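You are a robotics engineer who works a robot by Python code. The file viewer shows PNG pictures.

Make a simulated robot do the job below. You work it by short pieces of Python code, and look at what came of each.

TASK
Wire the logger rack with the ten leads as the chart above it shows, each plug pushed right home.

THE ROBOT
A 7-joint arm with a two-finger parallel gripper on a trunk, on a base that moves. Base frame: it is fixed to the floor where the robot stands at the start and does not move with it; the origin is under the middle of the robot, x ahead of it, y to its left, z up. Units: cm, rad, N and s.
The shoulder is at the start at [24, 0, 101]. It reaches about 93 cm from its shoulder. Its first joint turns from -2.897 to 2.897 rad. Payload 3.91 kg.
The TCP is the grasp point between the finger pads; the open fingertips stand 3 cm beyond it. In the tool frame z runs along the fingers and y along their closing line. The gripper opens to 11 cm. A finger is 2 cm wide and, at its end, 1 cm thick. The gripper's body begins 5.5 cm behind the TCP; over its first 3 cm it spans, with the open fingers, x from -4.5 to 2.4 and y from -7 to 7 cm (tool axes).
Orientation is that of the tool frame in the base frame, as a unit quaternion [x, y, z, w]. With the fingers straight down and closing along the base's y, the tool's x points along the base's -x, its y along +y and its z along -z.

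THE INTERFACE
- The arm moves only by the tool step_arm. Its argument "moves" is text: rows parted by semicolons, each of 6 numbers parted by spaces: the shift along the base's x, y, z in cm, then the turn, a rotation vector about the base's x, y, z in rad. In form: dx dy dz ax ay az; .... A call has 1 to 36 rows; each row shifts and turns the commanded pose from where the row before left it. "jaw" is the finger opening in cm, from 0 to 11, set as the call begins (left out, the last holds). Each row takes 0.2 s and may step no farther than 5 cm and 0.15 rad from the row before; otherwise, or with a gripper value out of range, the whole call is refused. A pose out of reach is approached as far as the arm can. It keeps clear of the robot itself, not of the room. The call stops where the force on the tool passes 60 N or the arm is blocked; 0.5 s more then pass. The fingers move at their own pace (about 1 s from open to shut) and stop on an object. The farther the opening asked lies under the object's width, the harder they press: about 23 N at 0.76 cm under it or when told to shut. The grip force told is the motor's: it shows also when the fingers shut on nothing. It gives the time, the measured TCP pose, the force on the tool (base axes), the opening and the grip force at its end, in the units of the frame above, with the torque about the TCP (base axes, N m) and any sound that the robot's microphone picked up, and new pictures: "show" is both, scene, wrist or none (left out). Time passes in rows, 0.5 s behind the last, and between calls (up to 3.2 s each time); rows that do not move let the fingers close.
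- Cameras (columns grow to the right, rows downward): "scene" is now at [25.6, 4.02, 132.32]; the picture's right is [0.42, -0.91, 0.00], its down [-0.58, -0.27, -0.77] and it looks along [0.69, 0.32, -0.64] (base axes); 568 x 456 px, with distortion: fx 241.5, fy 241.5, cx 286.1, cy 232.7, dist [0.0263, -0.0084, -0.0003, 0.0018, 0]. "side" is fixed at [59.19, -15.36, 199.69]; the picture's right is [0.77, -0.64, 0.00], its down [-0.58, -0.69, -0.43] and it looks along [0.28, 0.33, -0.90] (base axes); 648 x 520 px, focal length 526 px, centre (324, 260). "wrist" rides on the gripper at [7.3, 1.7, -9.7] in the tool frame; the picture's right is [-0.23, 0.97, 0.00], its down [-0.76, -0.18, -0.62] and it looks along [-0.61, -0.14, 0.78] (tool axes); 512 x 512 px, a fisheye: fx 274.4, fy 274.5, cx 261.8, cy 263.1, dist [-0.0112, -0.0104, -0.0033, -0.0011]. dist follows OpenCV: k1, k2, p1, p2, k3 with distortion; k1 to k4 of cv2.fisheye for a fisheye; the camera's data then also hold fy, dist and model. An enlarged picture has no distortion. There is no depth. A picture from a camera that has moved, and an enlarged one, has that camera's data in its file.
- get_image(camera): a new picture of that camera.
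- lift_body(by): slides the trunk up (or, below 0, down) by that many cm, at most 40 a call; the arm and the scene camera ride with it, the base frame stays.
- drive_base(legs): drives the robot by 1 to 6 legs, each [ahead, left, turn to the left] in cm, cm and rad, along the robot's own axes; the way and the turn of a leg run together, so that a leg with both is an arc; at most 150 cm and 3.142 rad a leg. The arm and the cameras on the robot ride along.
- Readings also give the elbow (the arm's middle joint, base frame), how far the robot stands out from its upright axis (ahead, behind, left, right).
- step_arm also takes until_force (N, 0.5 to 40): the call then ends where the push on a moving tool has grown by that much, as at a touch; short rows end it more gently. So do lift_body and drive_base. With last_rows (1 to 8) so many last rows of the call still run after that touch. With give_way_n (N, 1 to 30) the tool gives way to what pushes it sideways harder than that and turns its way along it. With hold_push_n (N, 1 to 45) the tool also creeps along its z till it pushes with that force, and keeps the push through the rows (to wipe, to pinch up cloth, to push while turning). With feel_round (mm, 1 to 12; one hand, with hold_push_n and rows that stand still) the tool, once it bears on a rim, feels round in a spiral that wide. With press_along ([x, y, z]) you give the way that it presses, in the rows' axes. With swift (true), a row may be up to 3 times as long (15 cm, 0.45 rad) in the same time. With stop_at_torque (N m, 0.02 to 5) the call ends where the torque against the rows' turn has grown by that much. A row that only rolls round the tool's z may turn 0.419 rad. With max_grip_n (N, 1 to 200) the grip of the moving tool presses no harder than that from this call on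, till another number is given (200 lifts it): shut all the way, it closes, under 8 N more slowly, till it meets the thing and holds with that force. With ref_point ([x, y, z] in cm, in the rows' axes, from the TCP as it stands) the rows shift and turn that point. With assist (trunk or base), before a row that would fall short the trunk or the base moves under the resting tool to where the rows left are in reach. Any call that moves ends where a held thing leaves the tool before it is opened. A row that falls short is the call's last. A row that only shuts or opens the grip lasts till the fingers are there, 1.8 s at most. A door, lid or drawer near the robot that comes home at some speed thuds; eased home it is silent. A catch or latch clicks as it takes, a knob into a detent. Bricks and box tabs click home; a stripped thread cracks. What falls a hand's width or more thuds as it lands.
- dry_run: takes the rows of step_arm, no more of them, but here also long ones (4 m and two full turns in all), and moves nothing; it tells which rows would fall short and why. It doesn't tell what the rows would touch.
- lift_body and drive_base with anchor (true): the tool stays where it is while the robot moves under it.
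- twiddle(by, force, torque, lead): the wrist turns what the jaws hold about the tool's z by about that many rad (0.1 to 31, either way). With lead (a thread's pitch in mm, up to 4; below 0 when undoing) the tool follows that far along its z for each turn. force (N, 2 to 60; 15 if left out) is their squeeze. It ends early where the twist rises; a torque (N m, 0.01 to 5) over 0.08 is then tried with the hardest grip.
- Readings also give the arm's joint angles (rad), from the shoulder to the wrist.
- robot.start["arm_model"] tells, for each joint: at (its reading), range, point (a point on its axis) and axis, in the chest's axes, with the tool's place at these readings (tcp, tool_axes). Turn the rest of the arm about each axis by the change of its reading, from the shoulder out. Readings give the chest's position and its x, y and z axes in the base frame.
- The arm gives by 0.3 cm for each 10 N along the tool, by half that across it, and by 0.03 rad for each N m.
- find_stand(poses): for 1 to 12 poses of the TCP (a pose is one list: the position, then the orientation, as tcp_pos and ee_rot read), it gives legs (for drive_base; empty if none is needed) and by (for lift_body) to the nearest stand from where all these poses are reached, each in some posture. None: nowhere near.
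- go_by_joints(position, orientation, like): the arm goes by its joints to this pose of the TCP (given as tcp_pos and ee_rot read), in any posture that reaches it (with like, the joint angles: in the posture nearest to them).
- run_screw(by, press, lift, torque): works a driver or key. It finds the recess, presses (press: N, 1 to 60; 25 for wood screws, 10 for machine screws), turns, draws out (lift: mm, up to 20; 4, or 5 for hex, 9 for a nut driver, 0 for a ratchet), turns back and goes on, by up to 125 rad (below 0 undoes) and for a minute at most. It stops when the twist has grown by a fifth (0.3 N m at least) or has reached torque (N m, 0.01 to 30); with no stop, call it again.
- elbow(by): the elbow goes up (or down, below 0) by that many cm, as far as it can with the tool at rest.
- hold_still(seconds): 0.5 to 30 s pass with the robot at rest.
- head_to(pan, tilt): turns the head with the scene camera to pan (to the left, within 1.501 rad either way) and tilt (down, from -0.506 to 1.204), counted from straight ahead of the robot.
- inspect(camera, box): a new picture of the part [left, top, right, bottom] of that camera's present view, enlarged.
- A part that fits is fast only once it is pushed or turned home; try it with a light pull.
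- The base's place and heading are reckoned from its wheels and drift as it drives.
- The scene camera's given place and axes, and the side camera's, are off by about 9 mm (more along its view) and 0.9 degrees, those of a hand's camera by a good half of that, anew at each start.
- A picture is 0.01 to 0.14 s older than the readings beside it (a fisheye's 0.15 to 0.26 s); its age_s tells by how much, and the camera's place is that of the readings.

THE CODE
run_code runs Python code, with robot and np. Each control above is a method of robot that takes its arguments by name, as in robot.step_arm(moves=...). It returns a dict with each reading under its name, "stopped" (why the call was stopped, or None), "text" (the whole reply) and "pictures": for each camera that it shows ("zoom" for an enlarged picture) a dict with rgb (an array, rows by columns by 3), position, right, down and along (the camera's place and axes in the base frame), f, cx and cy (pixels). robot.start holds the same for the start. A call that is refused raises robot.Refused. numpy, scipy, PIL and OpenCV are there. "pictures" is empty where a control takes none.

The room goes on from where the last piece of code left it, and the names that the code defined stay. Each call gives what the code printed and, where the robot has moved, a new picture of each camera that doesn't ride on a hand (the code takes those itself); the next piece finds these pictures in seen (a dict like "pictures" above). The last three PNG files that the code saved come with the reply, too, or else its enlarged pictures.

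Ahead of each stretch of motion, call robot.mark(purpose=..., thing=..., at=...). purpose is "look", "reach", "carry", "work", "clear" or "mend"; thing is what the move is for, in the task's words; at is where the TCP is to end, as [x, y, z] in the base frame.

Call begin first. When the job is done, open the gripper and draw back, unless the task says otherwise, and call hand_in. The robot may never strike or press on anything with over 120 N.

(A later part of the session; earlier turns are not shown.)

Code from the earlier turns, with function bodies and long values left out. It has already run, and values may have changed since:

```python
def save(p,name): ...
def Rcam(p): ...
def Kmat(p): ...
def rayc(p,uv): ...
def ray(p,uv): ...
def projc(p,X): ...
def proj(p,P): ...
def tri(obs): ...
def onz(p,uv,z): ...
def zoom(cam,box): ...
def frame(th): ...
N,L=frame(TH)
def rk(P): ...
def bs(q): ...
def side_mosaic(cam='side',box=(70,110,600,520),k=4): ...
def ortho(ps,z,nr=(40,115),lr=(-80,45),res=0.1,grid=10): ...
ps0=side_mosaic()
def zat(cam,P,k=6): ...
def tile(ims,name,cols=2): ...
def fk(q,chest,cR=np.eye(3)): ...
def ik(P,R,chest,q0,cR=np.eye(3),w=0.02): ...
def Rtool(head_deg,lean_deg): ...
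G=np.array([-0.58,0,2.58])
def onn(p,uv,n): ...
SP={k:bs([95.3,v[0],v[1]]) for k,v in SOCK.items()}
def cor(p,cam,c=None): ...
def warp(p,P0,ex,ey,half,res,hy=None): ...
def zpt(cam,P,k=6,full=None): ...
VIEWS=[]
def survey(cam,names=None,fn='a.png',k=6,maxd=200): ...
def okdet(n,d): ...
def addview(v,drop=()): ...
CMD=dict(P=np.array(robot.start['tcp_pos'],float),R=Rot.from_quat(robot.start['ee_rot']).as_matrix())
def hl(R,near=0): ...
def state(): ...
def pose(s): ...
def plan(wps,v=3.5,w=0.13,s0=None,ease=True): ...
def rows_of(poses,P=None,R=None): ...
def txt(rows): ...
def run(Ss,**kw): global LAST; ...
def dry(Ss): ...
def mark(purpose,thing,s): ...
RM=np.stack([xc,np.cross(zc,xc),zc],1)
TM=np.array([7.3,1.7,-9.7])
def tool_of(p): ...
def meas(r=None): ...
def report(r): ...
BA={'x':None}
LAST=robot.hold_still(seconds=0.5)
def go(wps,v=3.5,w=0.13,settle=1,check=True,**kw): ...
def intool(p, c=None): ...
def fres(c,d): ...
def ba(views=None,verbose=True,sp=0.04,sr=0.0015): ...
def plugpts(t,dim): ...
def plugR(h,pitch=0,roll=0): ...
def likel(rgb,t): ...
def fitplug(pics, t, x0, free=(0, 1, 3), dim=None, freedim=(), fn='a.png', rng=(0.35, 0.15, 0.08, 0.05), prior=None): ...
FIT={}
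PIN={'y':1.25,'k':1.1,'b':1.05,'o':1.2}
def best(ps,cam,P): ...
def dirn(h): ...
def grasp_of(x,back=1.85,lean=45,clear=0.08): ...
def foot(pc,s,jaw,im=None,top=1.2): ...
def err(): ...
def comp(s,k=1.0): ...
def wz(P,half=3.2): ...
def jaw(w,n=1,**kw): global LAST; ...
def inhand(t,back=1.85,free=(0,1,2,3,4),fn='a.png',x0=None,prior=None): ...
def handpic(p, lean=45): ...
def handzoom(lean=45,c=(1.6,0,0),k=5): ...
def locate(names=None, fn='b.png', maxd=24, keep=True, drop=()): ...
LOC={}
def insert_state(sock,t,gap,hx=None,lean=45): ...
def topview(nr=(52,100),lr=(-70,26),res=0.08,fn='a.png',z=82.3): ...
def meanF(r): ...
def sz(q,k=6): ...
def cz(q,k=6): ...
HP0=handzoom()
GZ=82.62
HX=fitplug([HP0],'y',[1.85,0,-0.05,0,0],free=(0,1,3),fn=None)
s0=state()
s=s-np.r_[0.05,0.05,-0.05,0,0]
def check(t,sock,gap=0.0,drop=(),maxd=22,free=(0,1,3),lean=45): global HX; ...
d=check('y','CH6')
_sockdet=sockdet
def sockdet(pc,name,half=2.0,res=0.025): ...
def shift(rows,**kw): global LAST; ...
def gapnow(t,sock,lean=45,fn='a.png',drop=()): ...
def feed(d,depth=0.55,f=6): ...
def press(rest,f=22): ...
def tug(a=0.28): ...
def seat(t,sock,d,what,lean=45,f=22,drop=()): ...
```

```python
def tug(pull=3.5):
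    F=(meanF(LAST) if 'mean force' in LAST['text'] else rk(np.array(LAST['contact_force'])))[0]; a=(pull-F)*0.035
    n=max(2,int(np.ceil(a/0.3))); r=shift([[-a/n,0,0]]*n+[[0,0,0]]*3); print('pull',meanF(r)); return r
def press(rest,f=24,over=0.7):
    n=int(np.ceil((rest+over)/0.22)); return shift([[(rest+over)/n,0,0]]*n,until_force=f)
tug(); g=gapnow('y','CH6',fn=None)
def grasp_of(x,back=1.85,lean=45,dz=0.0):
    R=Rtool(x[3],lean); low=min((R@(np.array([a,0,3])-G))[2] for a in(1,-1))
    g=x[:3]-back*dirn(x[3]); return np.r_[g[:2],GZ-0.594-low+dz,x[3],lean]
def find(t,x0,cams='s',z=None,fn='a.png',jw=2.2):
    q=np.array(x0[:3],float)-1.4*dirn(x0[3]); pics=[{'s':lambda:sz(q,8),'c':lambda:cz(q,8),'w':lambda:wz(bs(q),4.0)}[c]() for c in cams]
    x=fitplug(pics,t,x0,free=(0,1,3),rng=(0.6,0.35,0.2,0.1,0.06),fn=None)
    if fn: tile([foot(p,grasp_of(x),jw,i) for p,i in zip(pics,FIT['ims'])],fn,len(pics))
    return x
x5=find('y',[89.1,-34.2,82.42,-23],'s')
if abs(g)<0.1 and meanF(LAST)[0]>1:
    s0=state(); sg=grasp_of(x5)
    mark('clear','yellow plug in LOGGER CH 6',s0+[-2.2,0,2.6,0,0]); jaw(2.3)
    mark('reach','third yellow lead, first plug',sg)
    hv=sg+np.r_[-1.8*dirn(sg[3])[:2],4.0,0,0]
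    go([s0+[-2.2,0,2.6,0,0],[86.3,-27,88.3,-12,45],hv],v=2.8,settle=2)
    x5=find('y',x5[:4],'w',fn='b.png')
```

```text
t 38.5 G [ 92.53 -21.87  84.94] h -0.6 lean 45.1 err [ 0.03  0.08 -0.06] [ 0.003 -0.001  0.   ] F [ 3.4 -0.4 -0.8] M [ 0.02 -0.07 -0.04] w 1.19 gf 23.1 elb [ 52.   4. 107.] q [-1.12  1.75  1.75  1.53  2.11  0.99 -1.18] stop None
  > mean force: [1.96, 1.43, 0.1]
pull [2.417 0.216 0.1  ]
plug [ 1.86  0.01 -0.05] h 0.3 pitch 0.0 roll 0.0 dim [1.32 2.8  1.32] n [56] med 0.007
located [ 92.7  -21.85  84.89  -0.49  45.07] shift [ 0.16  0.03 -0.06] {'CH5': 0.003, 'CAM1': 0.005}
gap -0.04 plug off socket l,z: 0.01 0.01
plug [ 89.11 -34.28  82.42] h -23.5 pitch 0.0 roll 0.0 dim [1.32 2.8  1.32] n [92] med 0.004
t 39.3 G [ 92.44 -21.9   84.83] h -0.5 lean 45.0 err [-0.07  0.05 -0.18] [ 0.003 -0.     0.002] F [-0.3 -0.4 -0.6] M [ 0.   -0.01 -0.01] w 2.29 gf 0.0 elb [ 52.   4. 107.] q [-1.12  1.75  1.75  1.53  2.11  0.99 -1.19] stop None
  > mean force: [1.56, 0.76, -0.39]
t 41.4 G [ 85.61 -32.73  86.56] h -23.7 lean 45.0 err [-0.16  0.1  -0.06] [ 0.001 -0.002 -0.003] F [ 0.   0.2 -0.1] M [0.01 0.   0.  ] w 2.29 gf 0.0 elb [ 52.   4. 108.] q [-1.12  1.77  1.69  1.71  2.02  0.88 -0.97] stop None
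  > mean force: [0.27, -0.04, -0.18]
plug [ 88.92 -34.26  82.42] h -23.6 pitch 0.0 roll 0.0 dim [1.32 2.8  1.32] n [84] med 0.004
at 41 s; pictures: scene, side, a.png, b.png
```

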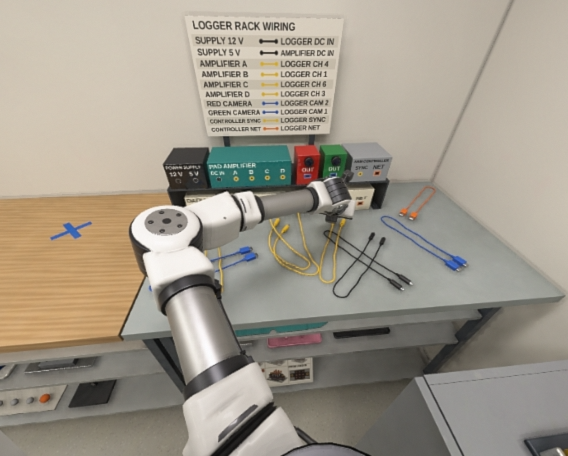

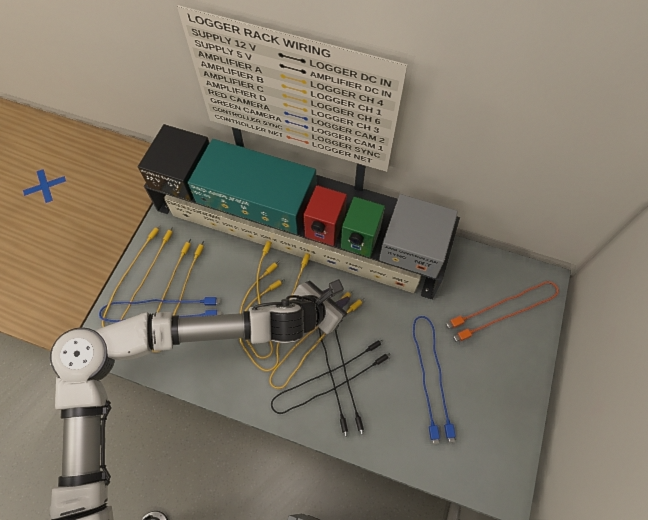

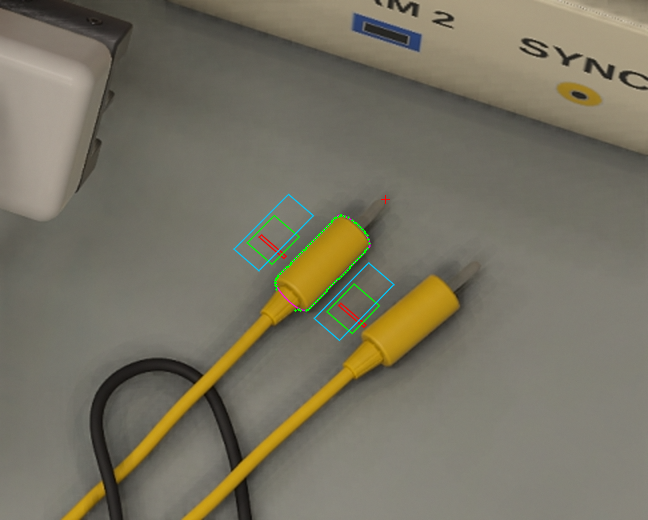

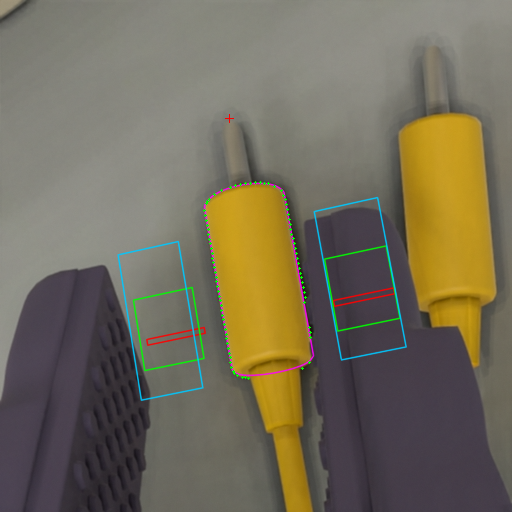

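```python
x5b=find('y',[88.2,-37.6,82.42,-33],'w',fn='b.png')
def descend(t,x,jw=2.2,lean=45,back=1.85,dz=0.0,over=1.8):
    sg=grasp_of(x,back,lean,dz); e=err(); s=sg-np.r_[e[:2],0.6*e[2],0,0]
    go([s+np.r_[-0.5*dirn(s[3])[:2],over,0,0],s],v=1.8,settle=2,jaw=jw)
    hp=handzoom(lean,k=4.5); return fitplug([hp],t,[back,0,x[2]-sg[2],0,0],free=(0,1,2,3),fn='a.png',rng=(0.45,0.25,0.12,0.06))
mark('reach','third yellow lead, first plug',grasp_of(x5b))
hx=descend('y',x5b,over=2.2); locate(keep=False,fn=None)
```

```text
plug [ 87.99 -37.42  82.42] h -29.7 pitch 0.0 roll 0.0 dim [1.32 2.8  1.32] n [83] med 0.002
t 43.1 G [ 86.57 -36.4   82.75] h -29.6 lean 44.9 err [0.03 0.19 0.1 ] [0.001 0.001 0.002] F [-0.1 -1.3  0.8] M [-0.04  0.   -0.01] w 2.29 gf 0.1 elb [ 54.   2. 105.] q [-1.03  1.7   1.74  1.62  2.03  0.79 -0.88] stop None
  > mean force: [-0.66, 0.42, 0.62]
plug [ 1.73 -0.11 -0.01] h 0.2 pitch 0.0 roll 0.0 dim [1.32 2.8  1.32] n [89] med 0.004
located [ 86.69 -36.49  82.56 -29.46  44.75] shift [ 0.13 -0.09 -0.19] {'CAM1': 0.004, 'CAM2': 0.009, 'SYNCL': 0.01, 'NETL': 0.013}
at 43 s; pictures: scene, side, b.png, a.png
```

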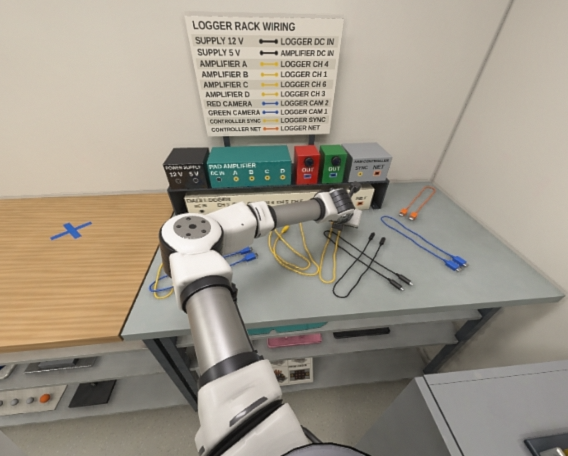

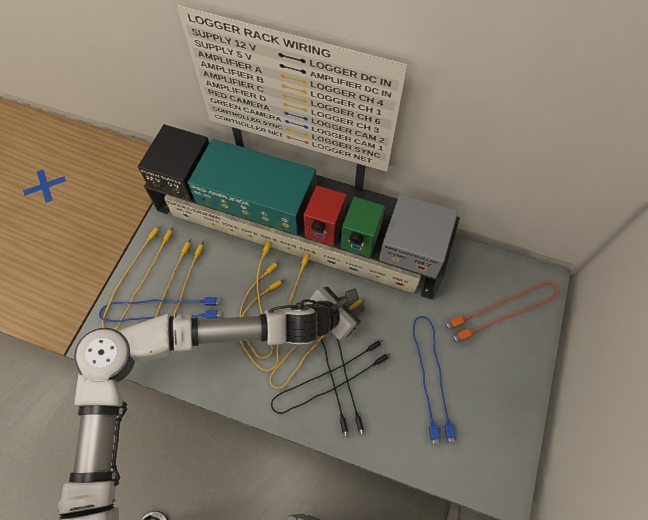

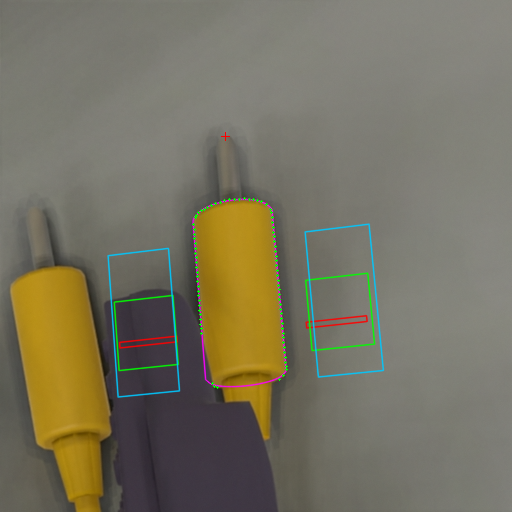

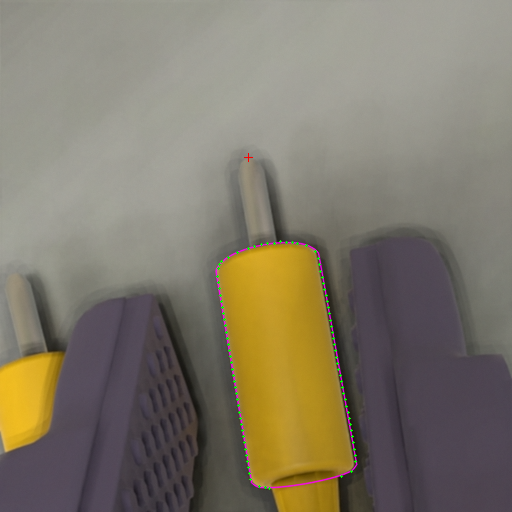

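```python
PZ={'y':82.47,'b':82.42,'o':82.57,'k':82.44}
def grab(t,hx,zh,lean=45):
    global HP0,HX
    jaw(0); HP0=handzoom(lean); HX=fitplug([HP0],t,[hx[0],0,zh,0,0],free=(0,1,3),fn=None)
grab('y',hx,PZ['y']-LOC['s'][2])
s=insert_state('SYNCL','y',0.6); mark('carry','yellow lead to LOGGER SYNC',s)
s0=state(); s=s-(LOC['s']-s0)*[1,1,1,0,0]
go([[s0[0]+1.0,s0[1]-0.9,s[2]-0.3,-20,45],s],v=1.6,w=0.1,settle=2)
d=check('y','SYNCL')
```

```text
t 43.9 G [ 86.57 -36.4   82.75] h -29.6 lean 44.9 err [0.03 0.19 0.1 ] [0.001 0.001 0.002] F [0.1 0.1 0.4] M [ 0.02  0.03 -0.03] w 1.16 gf 22.7 elb [ 54.   2. 105.] q [-1.03  1.7   1.74  1.62  2.03  0.79 -0.88] stop None
  > mean force: [-0.14, -0.01, 0.04]
plug [ 1.8   0.03 -0.09] h 0.2 pitch 0.0 roll 0.0 dim [1.32 2.8  1.32] n [51] med 0.005
t 45.8 G [ 90.49 -39.38  84.84] h -0.2 lean 44.9 err [-0.08  0.16 -0.18] [ 0.003  0.001 -0.   ] F [0.  0.4 0.3] M [ 0.02 -0.01  0.  ] w 1.16 gf 23.2 elb [ 56.  -9. 106.] q [-0.74  1.72  1.75  1.36  2.15  1.16 -1.35] stop None
  > mean force: [0.15, 0.38, 0.16]
plug [ 1.8   0.01 -0.09] h 0.3 pitch 0.0 roll 0.0 dim [1.32 2.8  1.32] n [51] med 0.005
located [ 90.66 -39.42  84.79  -0.05  44.92] shift [ 0.17 -0.03 -0.05] {'CAM1': 0.007, 'CAM2': 0.009, 'SYNCL': 0.007, 'NETL': 0.01}
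to go [ 0.68  0.01  0.13 -0.25  0.08]
at 47 s; pictures: scene, side, a.png, b.png
```

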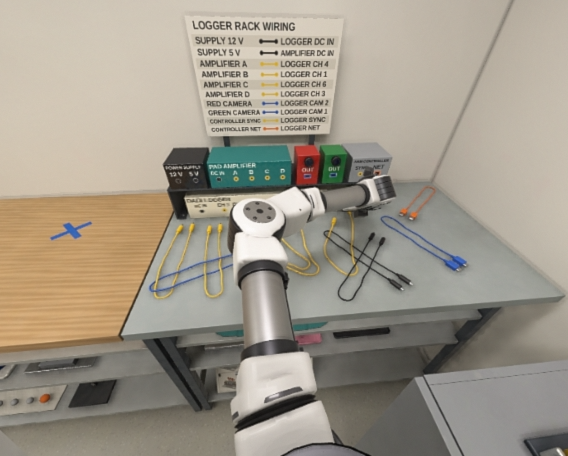

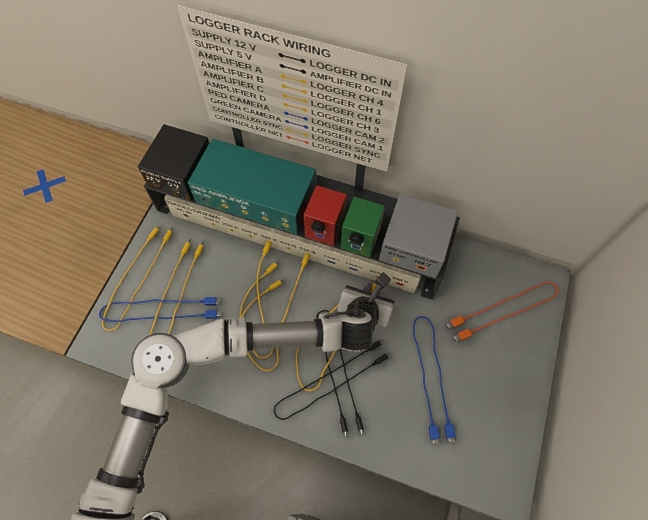

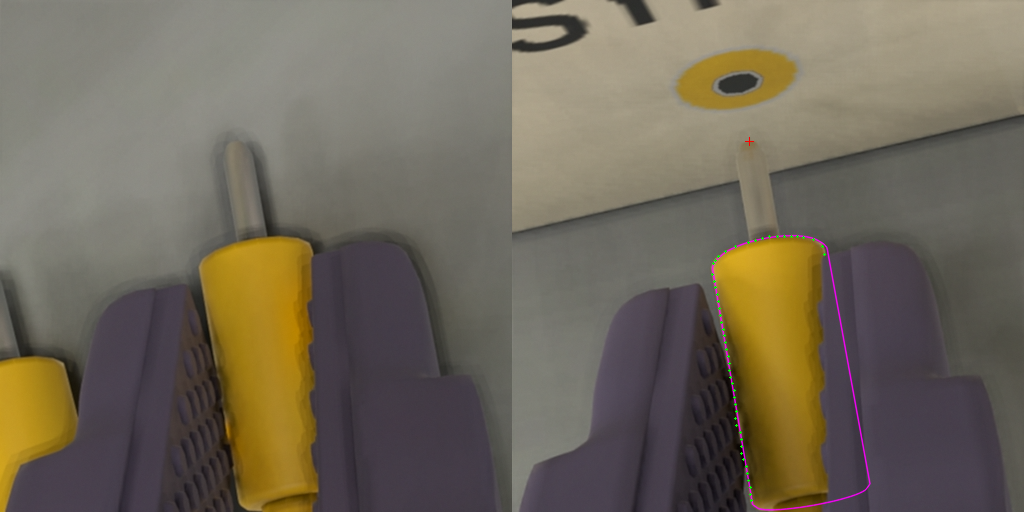

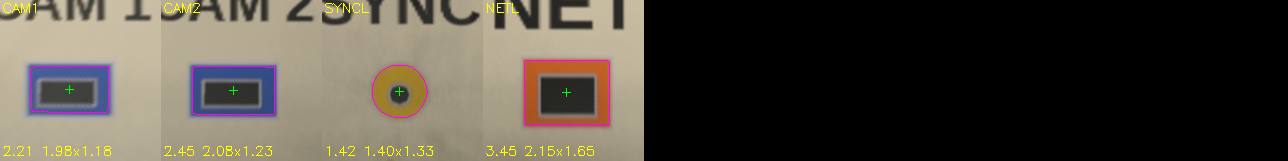

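```python
ok=seat('y','SYNCL',d,'yellow plug into LOGGER SYNC'); print(ok)
ps1=topview(fn='b.png')
x2b=find('y',[89,4.5,82.47,0],'s',fn='c.png')
```

```text
t 48.3 G [ 91.65 -39.36  85.07] h -0.0 lean 44.5 err [-0.14  0.15 -0.06] [0.007 0.008 0.003] F [-5.   0.9 -2.7] M [0.06 0.12 0.09] w 1.16 gf 23.0 elb [ 56.  -9. 106.] q [-0.72  1.71  1.74  1.3   2.13  1.15 -1.3 ] stop None
t 50.1 G [ 92.64 -39.44  84.99] h -0.0 lean 43.9 err [-0.67  0.06 -0.12] [0.009 0.019 0.003] F [-19.2   6.3  -2.5] M [0.14 0.42 0.13] w 1.16 gf 22.6 elb [ 56. -10. 105.] q [-0.7   1.7   1.74  1.23  2.12  1.14 -1.26] stop None
  > heard: snap
t 51.4 G [ 92.63 -39.39  84.95] h -0.2 lean 44.7 err [ 0.08  0.13 -0.19] [ 0.006  0.005 -0.   ] F [-0.6  0.4 -2.8] M [-0.01  0.11  0.  ] w 1.16 gf 22.8 elb [ 57. -10. 105.] q [-0.71  1.71  1.74  1.26  2.13  1.13 -1.28] stop None
  > mean force: [-0.41, -0.05, -2.12]
pull [-0.377  0.168 -2.12 ]
plug [ 1.82  0.02 -0.09] h 0.4 pitch 0.0 roll 0.0 dim [1.32 2.8  1.32] n [53] med 0.006
located [ 92.75 -39.43  84.89  -0.03  44.69] shift [ 0.13 -0.05 -0.06] {'CAM2': 0.005, 'NETL': 0.006}
gap -0.05 plug off socket l,z: -0.00 -0.03
True
plug [89.07  4.38 82.47] h 1.5 pitch 0.0 roll 0.0 dim [1.32 2.8  1.32] n [95] med 0.008
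at 51 s; pictures: scene, side, a.png, b.png, c.png
```

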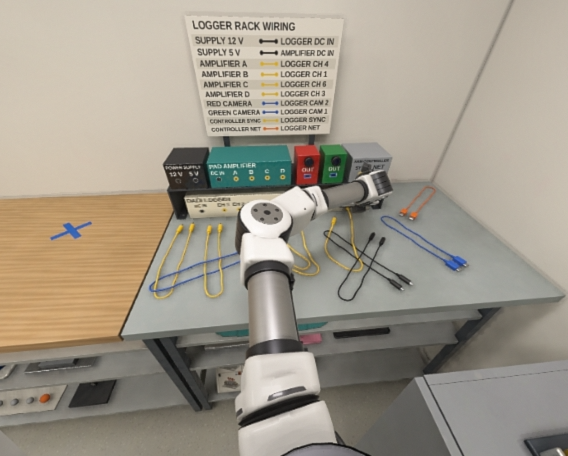

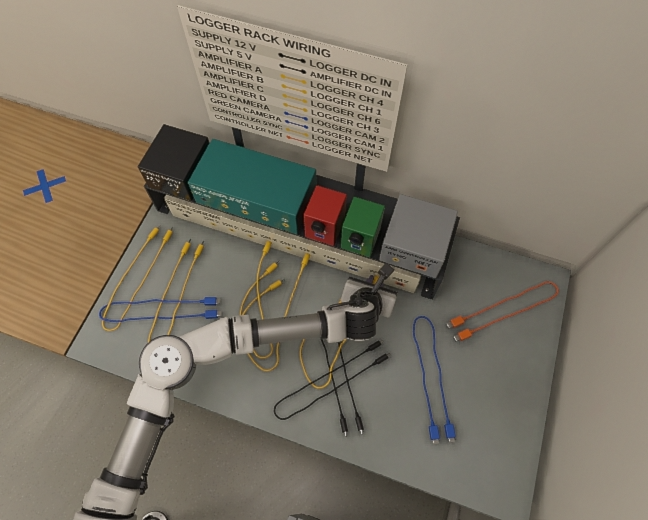

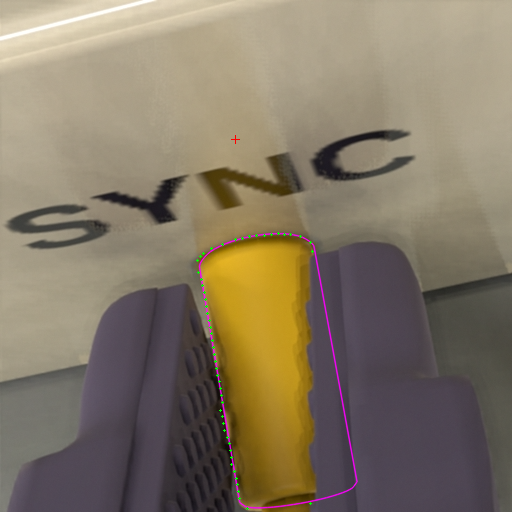

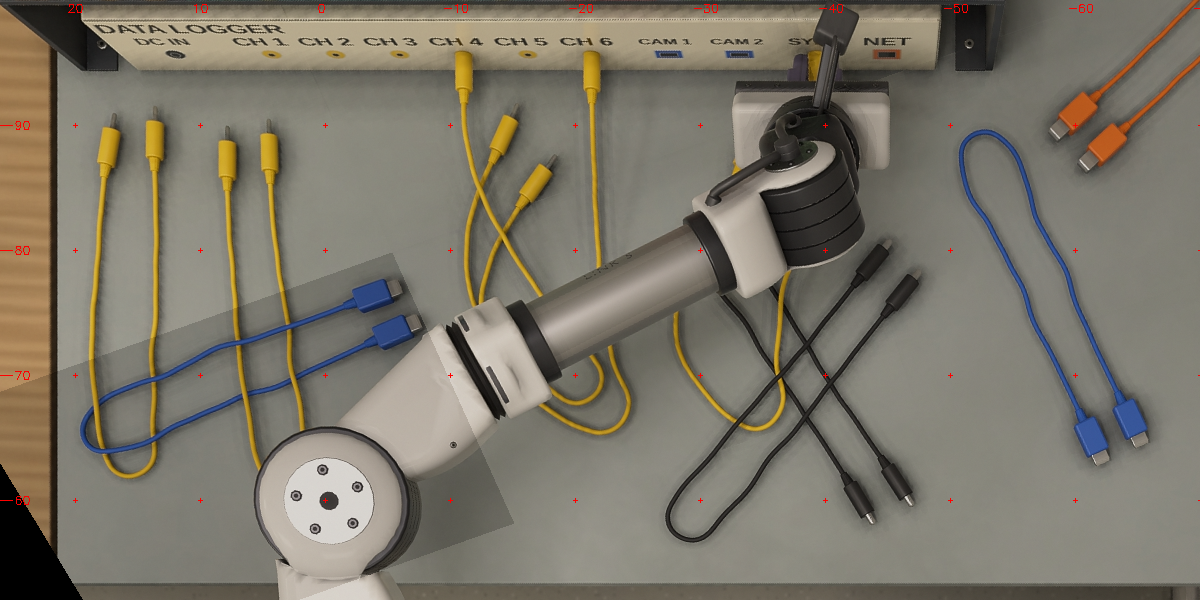

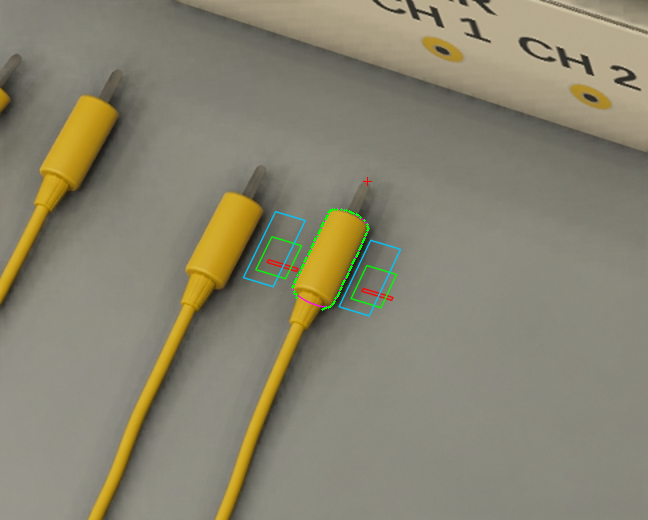

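```python
def tug():
    F=(meanF(LAST) if 'mean force' in LAST['text'] else rk(np.array(LAST['contact_force'])))[0]; a=-F*0.040+0.15
    n=max(2,int(np.ceil(a/0.3))); r=shift([[-a/n,0,0]]*n+[[0,0,0]]*3); print('pull',meanF(r)); return r
tug(); g=gapnow('y','SYNCL',fn=None)
def leave(what,jw=2.3):
    s0=state(); w=s0+[-2.2,0,2.6,0,0]; mark('clear',what,w); jaw(jw); return w
def hover(sg,b=1.8,u=4.0): return sg+np.r_[-b*dirn(sg[3])[:2],u,0,0]
if abs(g)<0.1:
    w=leave('yellow plug in LOGGER SYNC'); sg=grasp_of(x2b); mark('reach','fourth yellow lead, first plug',sg)
    go([w,[85,-28,90,0,45],[84.5,-6,89.5,1,45],hover(sg)],v=4,settle=2)
    x2b=find('y',x2b[:4],'w',fn='b.png'); locate(fn=None)
    hx=descend('y',x2b); locate(keep=False,fn=None)
```

```text
t 52.5 G [ 92.66 -39.41  85.03] h -0.3 lean 45.0 err [ 0.27  0.12 -0.12] [ 0.003  0.001 -0.002] F [ 4.8 -1.5 -2.9] M [-0.04 -0.02 -0.04] w 1.16 gf 22.8 elb [ 57. -10. 106.] q [-0.71  1.71  1.74  1.26  2.14  1.13 -1.29] stop None
  > mean force: [4.69, 1.73, -2.89]
pull [ 4.911 -0.933 -2.89 ]
plug [ 1.83  0.02 -0.09] h 0.4 pitch 0.0 roll 0.0 dim [1.32 2.8  1.32] n [54] med 0.005
located [ 92.75 -39.42  84.88  -0.19  44.95] shift [ 0.09 -0.02 -0.14] {'CAM2': 0.005, 'NETL': 0.005}
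gap -0.05 plug off socket l,z: 0.01 -0.04
t 53.7 G [ 92.62 -39.39  85.01] h -0.1 lean 45.3 err [ 0.22  0.13 -0.15] [ 0.003 -0.005  0.001] F [-0.3 -0.5 -0.9] M [-0.01  0.01 -0.01] w 2.25 gf 0.1 elb [ 56. -10. 106.] q [-0.71  1.71  1.75  1.26  2.15  1.13 -1.29] stop None
  > mean force: [-0.1, 0.39, -1.09]
t 57.3 G [85.33  4.42 86.54] h 1.6 lean 45.1 err [-0.1   0.13 -0.08] [ 0.002 -0.001  0.002] F [ 1.2 -0.6  0.4] M [-0.02  0.    0.  ] w 2.25 gf 0.0 elb [ 37.  19. 107.] q [-1.74  1.74  1.66  1.75  1.96  0.83 -0.81] stop None
  > mean force: [0.06, 0.33, -0.18]
plug [89.05  4.34 82.47] h 1.4 pitch 0.0 roll 0.0 dim [1.32 2.8  1.32] n [72] med 0.002
located [85.38  4.49 86.47  1.65 45.06] shift [ 0.05  0.06 -0.08] {'5V': 0.005, 'DC': 0.009, 'CH1': 0.002, 'CH2': 0.001, 'CH3': 0.003}
t 58.8 G [87.18  4.28 82.54] h 1.6 lean 45.1 err [-0.11  0.11 -0.13] [ 0.002 -0.001  0.002] F [-0.4  0.   0.6] M [0.   0.   0.01] w 2.25 gf 0.1 elb [ 39.  19. 105.] q [-1.68  1.69  1.72  1.68  2.03  0.78 -0.83] stop None
  > mean force: [0.15, -0.38, 0.39]
plug [ 1.91  0.05 -0.32] h -0.1 pitch 0.0 roll 0.0 dim [1.32 2.8  1.32] n [86] med 0.002
located [87.25  4.33 82.53  1.66 45.06] shift [ 0.07  0.05 -0.01] {'DC': 0.002, 'CH1': 0.004, 'CH2': 0.002, 'CH3': 0.002}
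at 59 s; pictures: scene, side, b.png, a.png
```

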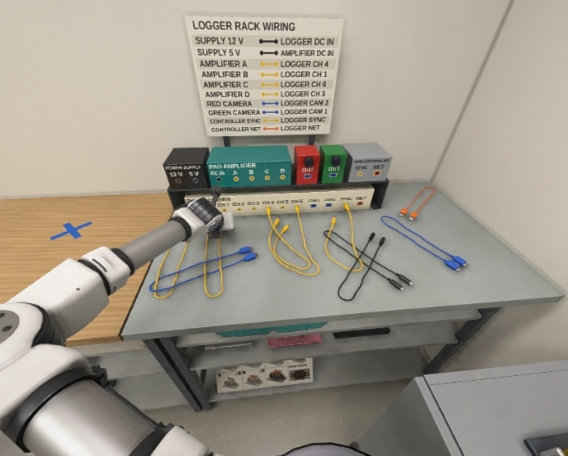

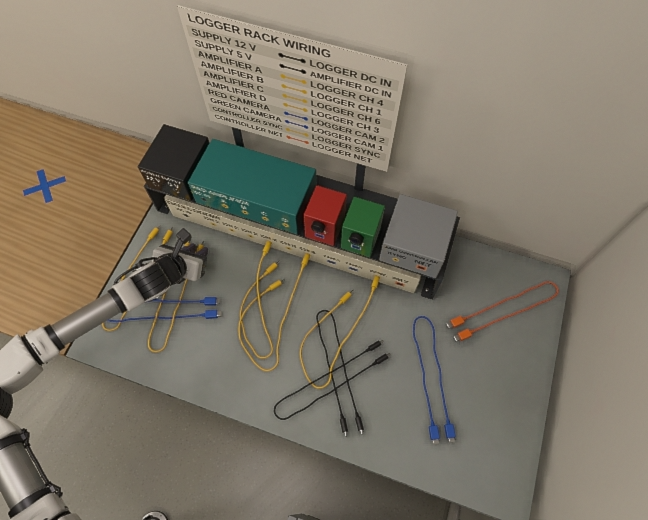

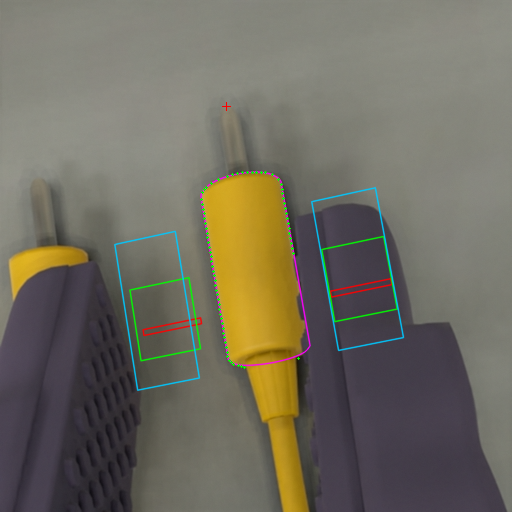

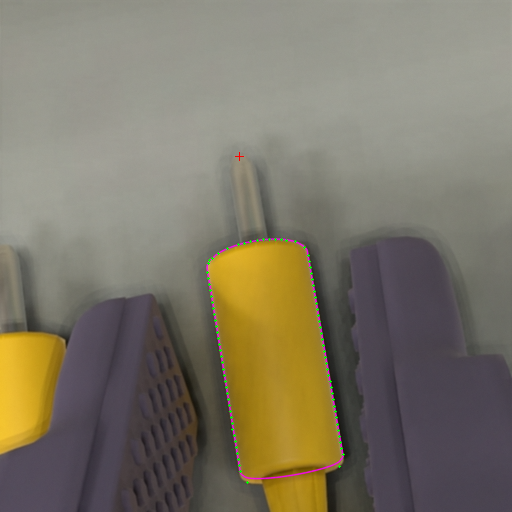

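```python
def worldpic(p):
    q=dict(p); P,R=LOC['P'],LOC['R']; q['position']=P+R@TM; q['right'],q['down'],q['along']=(R@RM).T; return cor(q,'wrist')
hp=handzoom(k=4.5)
print('dims at -0.06'); x=fitplug([hp],'y',[1.85,0,-0.06,0,0],free=(0,1,3),freedim=(0,1),fn=None)
print('pitch'); x=fitplug([hp],'y',[1.85,0,-0.06,0,0],free=(0,1,2,3,4),fn=None)
ba()
locate(keep=False,fn=None)
wp=worldpic(hp); sp_=best(ps1,'side',bs([88,4.4,82.4]))
x=fitplug([wp,sp_],'y',[89.1,4.4,82.47,1.5],free=(0,1,2,3),freedim=(0,1),fn='a.png')
x=fitplug([sp_],'y',[89.1,4.4,82.47,1.5],free=(0,1,3),freedim=(0,1),fn=None)
for q in ([88.5,7.7,82.47,0],[90.3,13.6,82.47,0],[89.8,17,82.47,-8],[89.1,-34.2,82.47,-23]):
    x=fitplug([best(ps0,'side',bs(q[:3]))],'y',q,free=(0,1,3),freedim=(0,1),fn=None,rng=(0.6,0.3,0.15,0.08))
```

```text
dims at -0.06
plug [ 1.82  0.01 -0.06] h -0.1 pitch 0.0 roll 0.0 dim [1.3  2.82 1.32] n [89] med 0.001
pitch
plug [ 1.91  0.05 -0.31] h -0.1 pitch -0.1 roll 0.0 dim [1.32 2.8  1.32] n [85] med 0.002
wrist [0.21  0.001 0.429] [ 0.4 -0.6  6.2] plane th 30.90 nL 94.46 nU 94.47 zL 84.89 zU 96.37
sd [0.017 0.031 0.057 0.001 0.001 0.001] [0.001 0.041 0.048 0.063 0.061] finger [0.072 0.951 2.964] 0.006668486427378452
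rms [0.007, 0.02, 0.009, 0.02, 0.004, 0.01, 0.008, 0.004, 0.012, 0.005, 0.003]
view dev [0.01 0.03 0.04 0.08 0.02 0.05 0.02 0.03] [1.  0.9 4.6 0.5 1.2 1.1 0.7 0.2]
{'12V': [94.5, 15.4, 96.37], '5V': [94.49, 10.2, 96.37], 'ADC': [94.47, 3.17, 96.37], 'A': [94.46, -2.13, 96.37], 'B': [94.45, -7.03, 96.37], 'C': [94.45, -11.94, 96.37], 'D': [94.44, -16.84, 96.37], 'RED': [94.42, -24.85, 96.37], 'GREEN': [94.41, -33.35, 96.36], 'SYNCU': [94.39, -42.34, 96.36], 'NETU': [94.38, -48.06, 96.36], 'DC': [94.48, 10.68, 84.89], 'CH1': [94.46, 3.17, 84.89], 'CH2': [94.45, -1.84, 84.88], 'CH3': [94.44, -6.84, 84.89], 'CH4': [94.44, -11.84, 84.89], 'CH5': [94.43, -16.84, 84.89], 'CH6': [94.42, -21.84, 84.89], 'CAM1': [94.41, -27.85, 84.89], 'CAM2': [94.39, -33.37, 84.89], 'SYNCL': [94.39, -39.36, 84.89], 'NETL': [94.37, -44.87, 84.88]}
located [87.22  4.29 82.58  1.6  45.09] shift [0.04 0.01 0.03] {'DC': 0.002, 'CH1': 0.003, 'CH2': 0.001, 'CH3': 0.002}
plug [89.07  4.37 82.43] h 1.6 pitch 0.0 roll 0.0 dim [1.31 2.84 1.32] n [89, 98] med 0.007
plug [89.07  4.36 82.47] h 1.3 pitch 0.0 roll 0.0 dim [1.35 2.82 1.32] n [98] med 0.006
plug [88.53  7.68 82.47] h -0.2 pitch 0.0 roll 0.0 dim [1.37 2.81 1.32] n [99] med 0.006
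plug [90.12 13.46 82.47] h -0.8 pitch 0.0 roll 0.0 dim [1.36 2.75 1.32] n [80] med 0.004
plug [89.56 16.89 82.47] h -9.7 pitch 0.0 roll 0.0 dim [1.36 2.81 1.32] n [92] med 0.003
plug [ 89.02 -34.22  82.47] h -23.4 pitch 0.0 roll 0.0 dim [1.35 2.84 1.32] n [93] med 0.005
at 59 s; pictures: a.png
```

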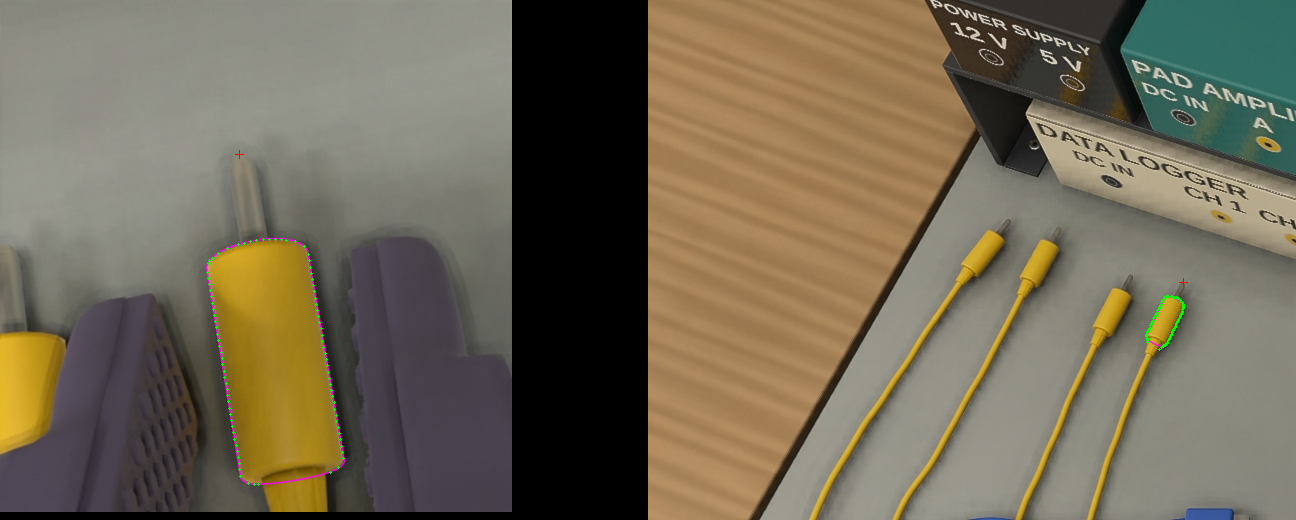

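```python
zL=BA['x'][21]; PZ={'y':zL-2.36,'b':zL-2.41,'o':zL-2.26,'k':zL-2.39}; GZ=zL-2.22; ZB=zL-3.02
def carry(t,sock,what,via,v=1.8,w=0.11,lean=45,gap=0.6,drop=(),e=None):
    s=insert_state(sock,t,gap,lean=lean); mark('carry',what,s); s0=state()
    s=s-(np.r_[(LOC['s']-s0)[:3]*0.7,0,0] if e is None else np.r_[e,0,0])
    go(list(via(s0,s))+[s],v=v,w=w,settle=2)
    return check(t,sock,lean=lean,drop=drop)
grab('y',hx,PZ['y']-LOC['s'][2])
d=carry('y','CH1','yellow lead to LOGGER CH 1',lambda a,b:[[a[0]+1.0,a[1]-0.5,b[2]-0.4,0.7,45]],v=1.4)
```

```text
t 59.8 G [87.18  4.28 82.55] h 1.6 lean 45.1 err [-0.11  0.12 -0.12] [ 0.002 -0.001  0.002] F [0.7 1.2 0.4] M [0.01 0.   0.01] w 1.18 gf 23.1 elb [ 39.  19. 105.] q [-1.68  1.69  1.72  1.68  2.03  0.78 -0.83] stop None
  > mean force: [0.03, -0.11, 0.06]
plug [ 1.81 -0.   -0.05] h -0.5 pitch 0.0 roll 0.0 dim [1.32 2.8  1.32] n [46] med 0.005
t 61.5 G [90.66  3.22 85.04] h 0.2 lean 45.0 err [-0.05  0.15  0.04] [ 0.002 -0.    -0.003] F [-0.2  0.1  0. ] M [ 0.   -0.04  0.  ] w 1.18 gf 23.1 elb [ 42.  17. 105.] q [-1.58  1.7   1.69  1.55  1.93  0.8  -0.72] stop None
  > mean force: [0.29, -0.2, -0.24]
plug [ 1.81 -0.01 -0.05] h -0.0 pitch 0.0 roll 0.0 dim [1.32 2.8  1.32] n [52] med 0.004
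located [90.74  3.22 84.96  0.26 44.99] shift [ 0.09  0.   -0.07] {'DC': 0.002, 'CH1': 0.004, 'CH2': 0.003, 'CH3': 0.003}
to go [ 0.51 -0.04 -0.03 -0.35  0.01]
at 62 s; pictures: scene, side, a.png, b.png
```

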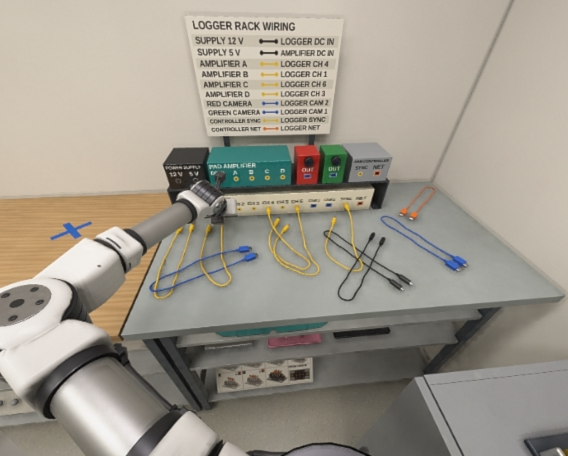

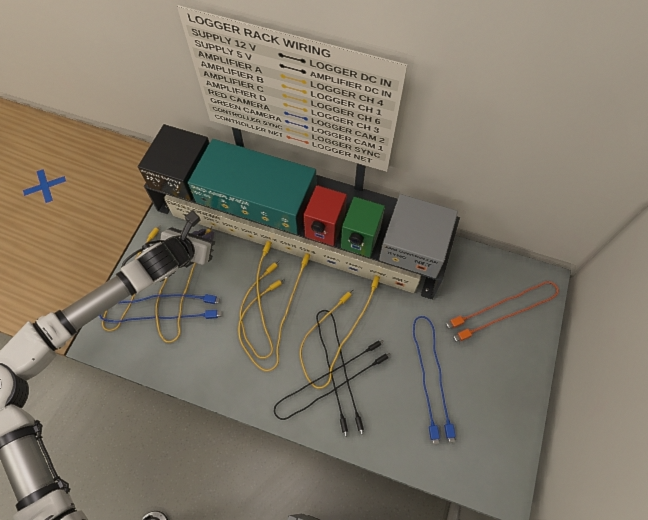

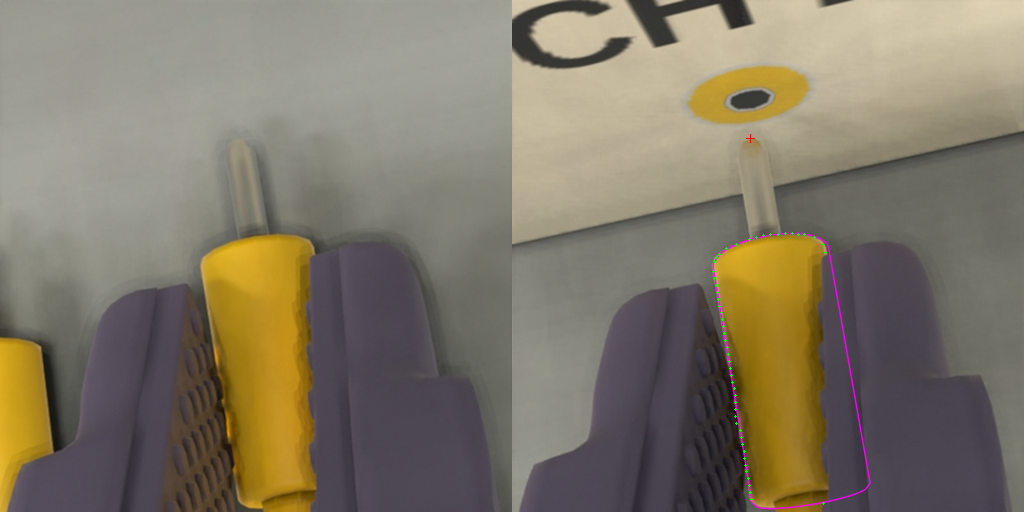

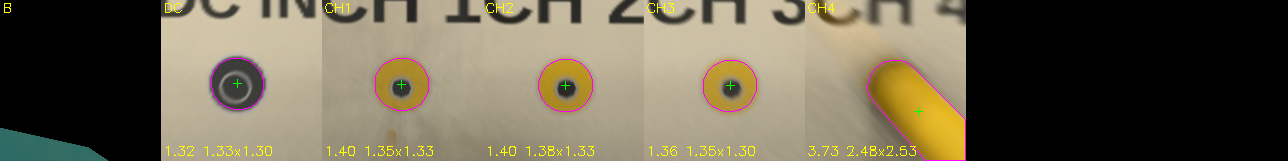

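```python
ok=seat('y','CH1',d,'yellow plug into LOGGER CH 1'); print(ok)
if ok and meanF(LAST)[0]>1:
    x1b=np.array([90.15,13.46,PZ['y'],-0.8])
    w=leave('yellow plug in LOGGER CH 1'); sg=grasp_of(x1b); mark('reach','fifth yellow lead, first plug',sg)
    go([w,[87.5,8.5,88.2,0,45],hover(sg)],v=2.8,settle=2)
    x1b=find('y',x1b[:4],'w',fn='b.png'); locate(fn=None)
ps1=topview(fn='c.png')
```

```text
t 63.3 G [91.55  3.09 85.07] h 0.3 lean 44.8 err [-0.2   0.06  0.1 ] [ 0.003  0.004 -0.002] F [-2.9 -1.1 -0.2] M [-0.02  0.1  -0.03] w 1.18 gf 23.0 elb [ 42.  16. 105.] q [-1.56  1.7   1.69  1.51  1.91  0.79 -0.7 ] stop None
t 65.3 G [92.67  3.13 85.13] h 0.0 lean 44.3 err [-0.62  0.11  0.17] [-0.001  0.012 -0.006] F [-21.4  -0.9   1.3] M [-0.06  0.31 -0.04] w 1.18 gf 23.0 elb [ 43.  16. 105.] q [-1.53  1.69  1.69  1.45  1.88  0.8  -0.65] stop None
  > heard: snap
t 66.8 G [92.59  3.23 85.03] h 0.1 lean 45.5 err [0.26 0.21 0.05] [ 0.001 -0.009 -0.005] F [ 7.4 -0.3  0.8] M [-0.04 -0.2  -0.03] w 1.18 gf 23.1 elb [ 43.  16. 105.] q [-1.54  1.69  1.69  1.47  1.91  0.78 -0.68] stop None
  > mean force: [5.1, 3.45, 1.26]
pull [6.148 0.331 1.26 ]
plug [ 1.85 -0.   -0.05] h 0.0 pitch 0.0 roll 0.0 dim [1.32 2.8  1.32] n [53] med 0.005
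located [92.65  3.16 84.93  0.17 45.49] shift [ 0.07 -0.08 -0.1 ] {'DC': 0.002, 'CH2': 0.006, 'CH3': 0.006}
gap -0.04 plug off socket l,z: -0.01 -0.00
True
t 68.0 G [92.59  3.22 85.03] h 0.1 lean 45.6 err [0.26 0.2  0.04] [ 0.    -0.01  -0.005] F [-0.1 -0.6  0. ] M [ 0.02 -0.03 -0.03] w 2.25 gf 0.1 elb [ 43.  16. 105.] q [-1.54  1.69  1.69  1.47  1.91  0.78 -0.68] stop None
  > mean force: [0.27, 0.09, 0.21]
t 70.1 G [86.58 13.63 86.57] h -1.0 lean 45.0 err [ 0.07  0.12 -0.1 ] [ 0.002 -0.001 -0.003] F [-0.3  0.4  0.2] M [-0.02 -0.02  0.01] w 2.25 gf 0.0 elb [ 35.  21. 105.] q [-1.79  1.68  1.63  1.54  1.73  0.76 -0.39] stop None
  > mean force: [-0.06, -0.02, 0.23]
plug [90.1  13.37 82.53] h -0.8 pitch 0.0 roll 0.0 dim [1.32 2.8  1.32] n [69] med 0.004
located [86.58 13.71 86.5  -0.83 45.05] shift [ 0.    0.08 -0.07] {'12V': 0.004, 'DC': 0.003, 'CH2': 0.002}
at 70 s; pictures: scene, side, a.png, b.png, c.png
```

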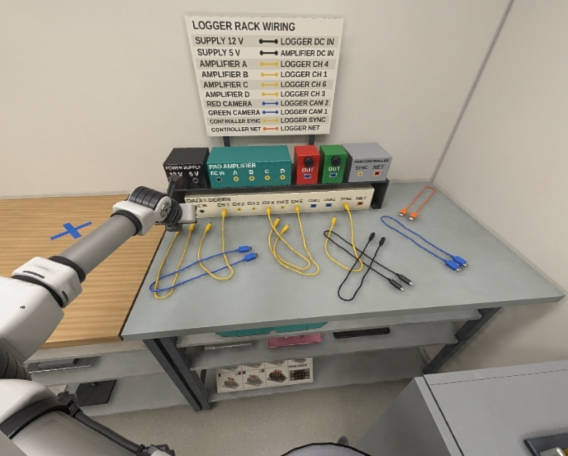

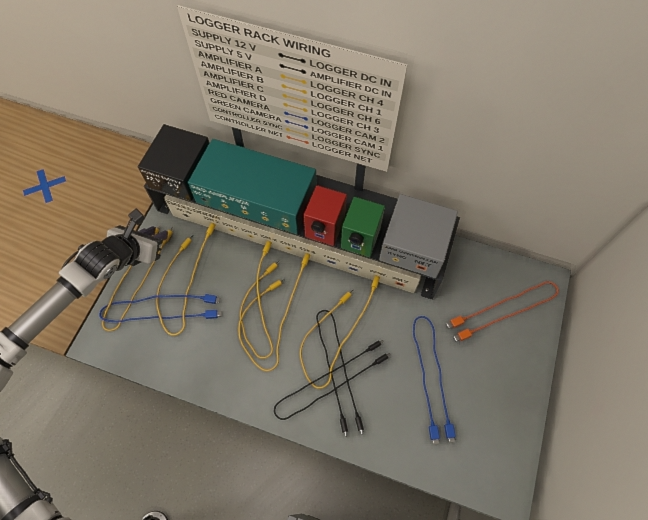

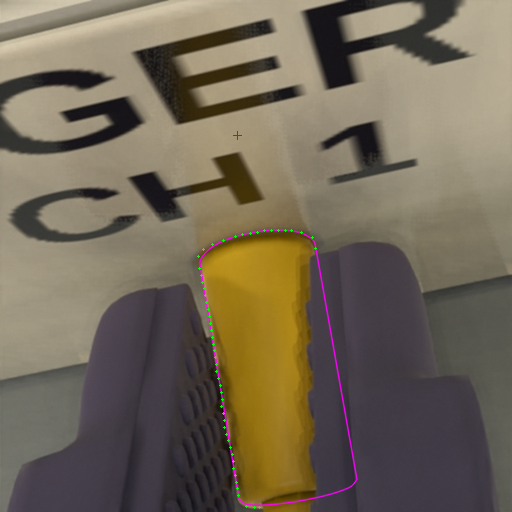

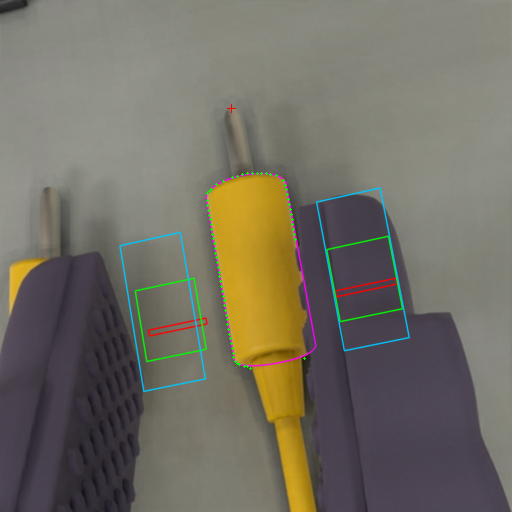

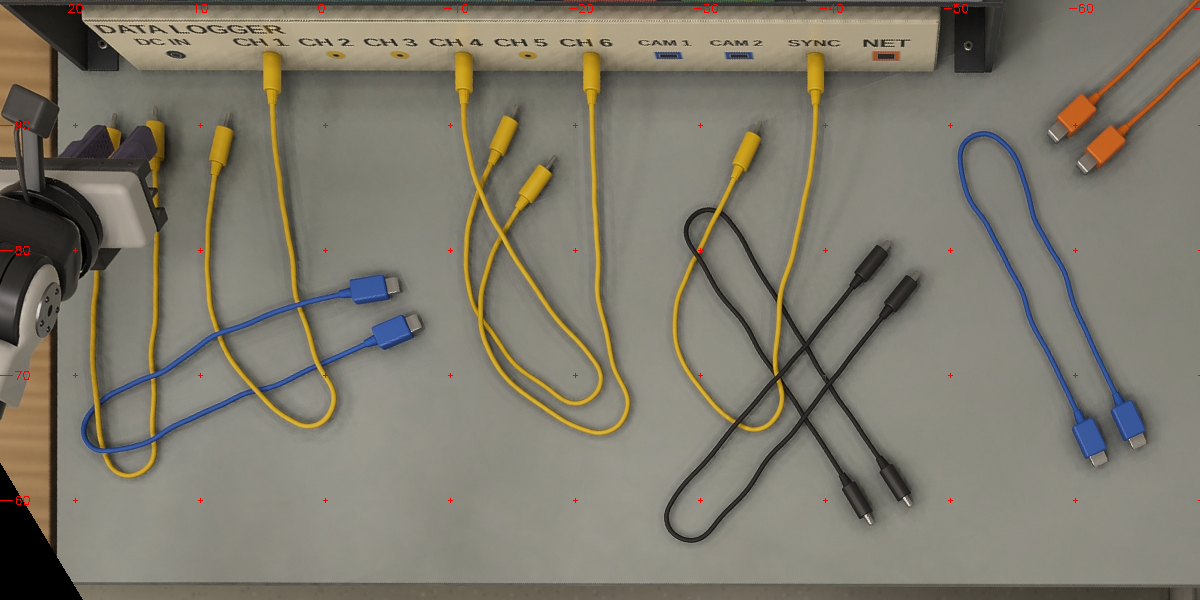

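```python
tile([sz([72,5,82],6),sz([67,16,82],8),sz([76,-16,82],5),sz([74,-35,82],5)],'a.png')
tile([cz([72,5,82],6),cz([67,16,82],8),cz([76,-16,82],5),cz([74,-35,82],5)],'b.png')
```

```text
at 70 s; pictures: a.png, b.png
```

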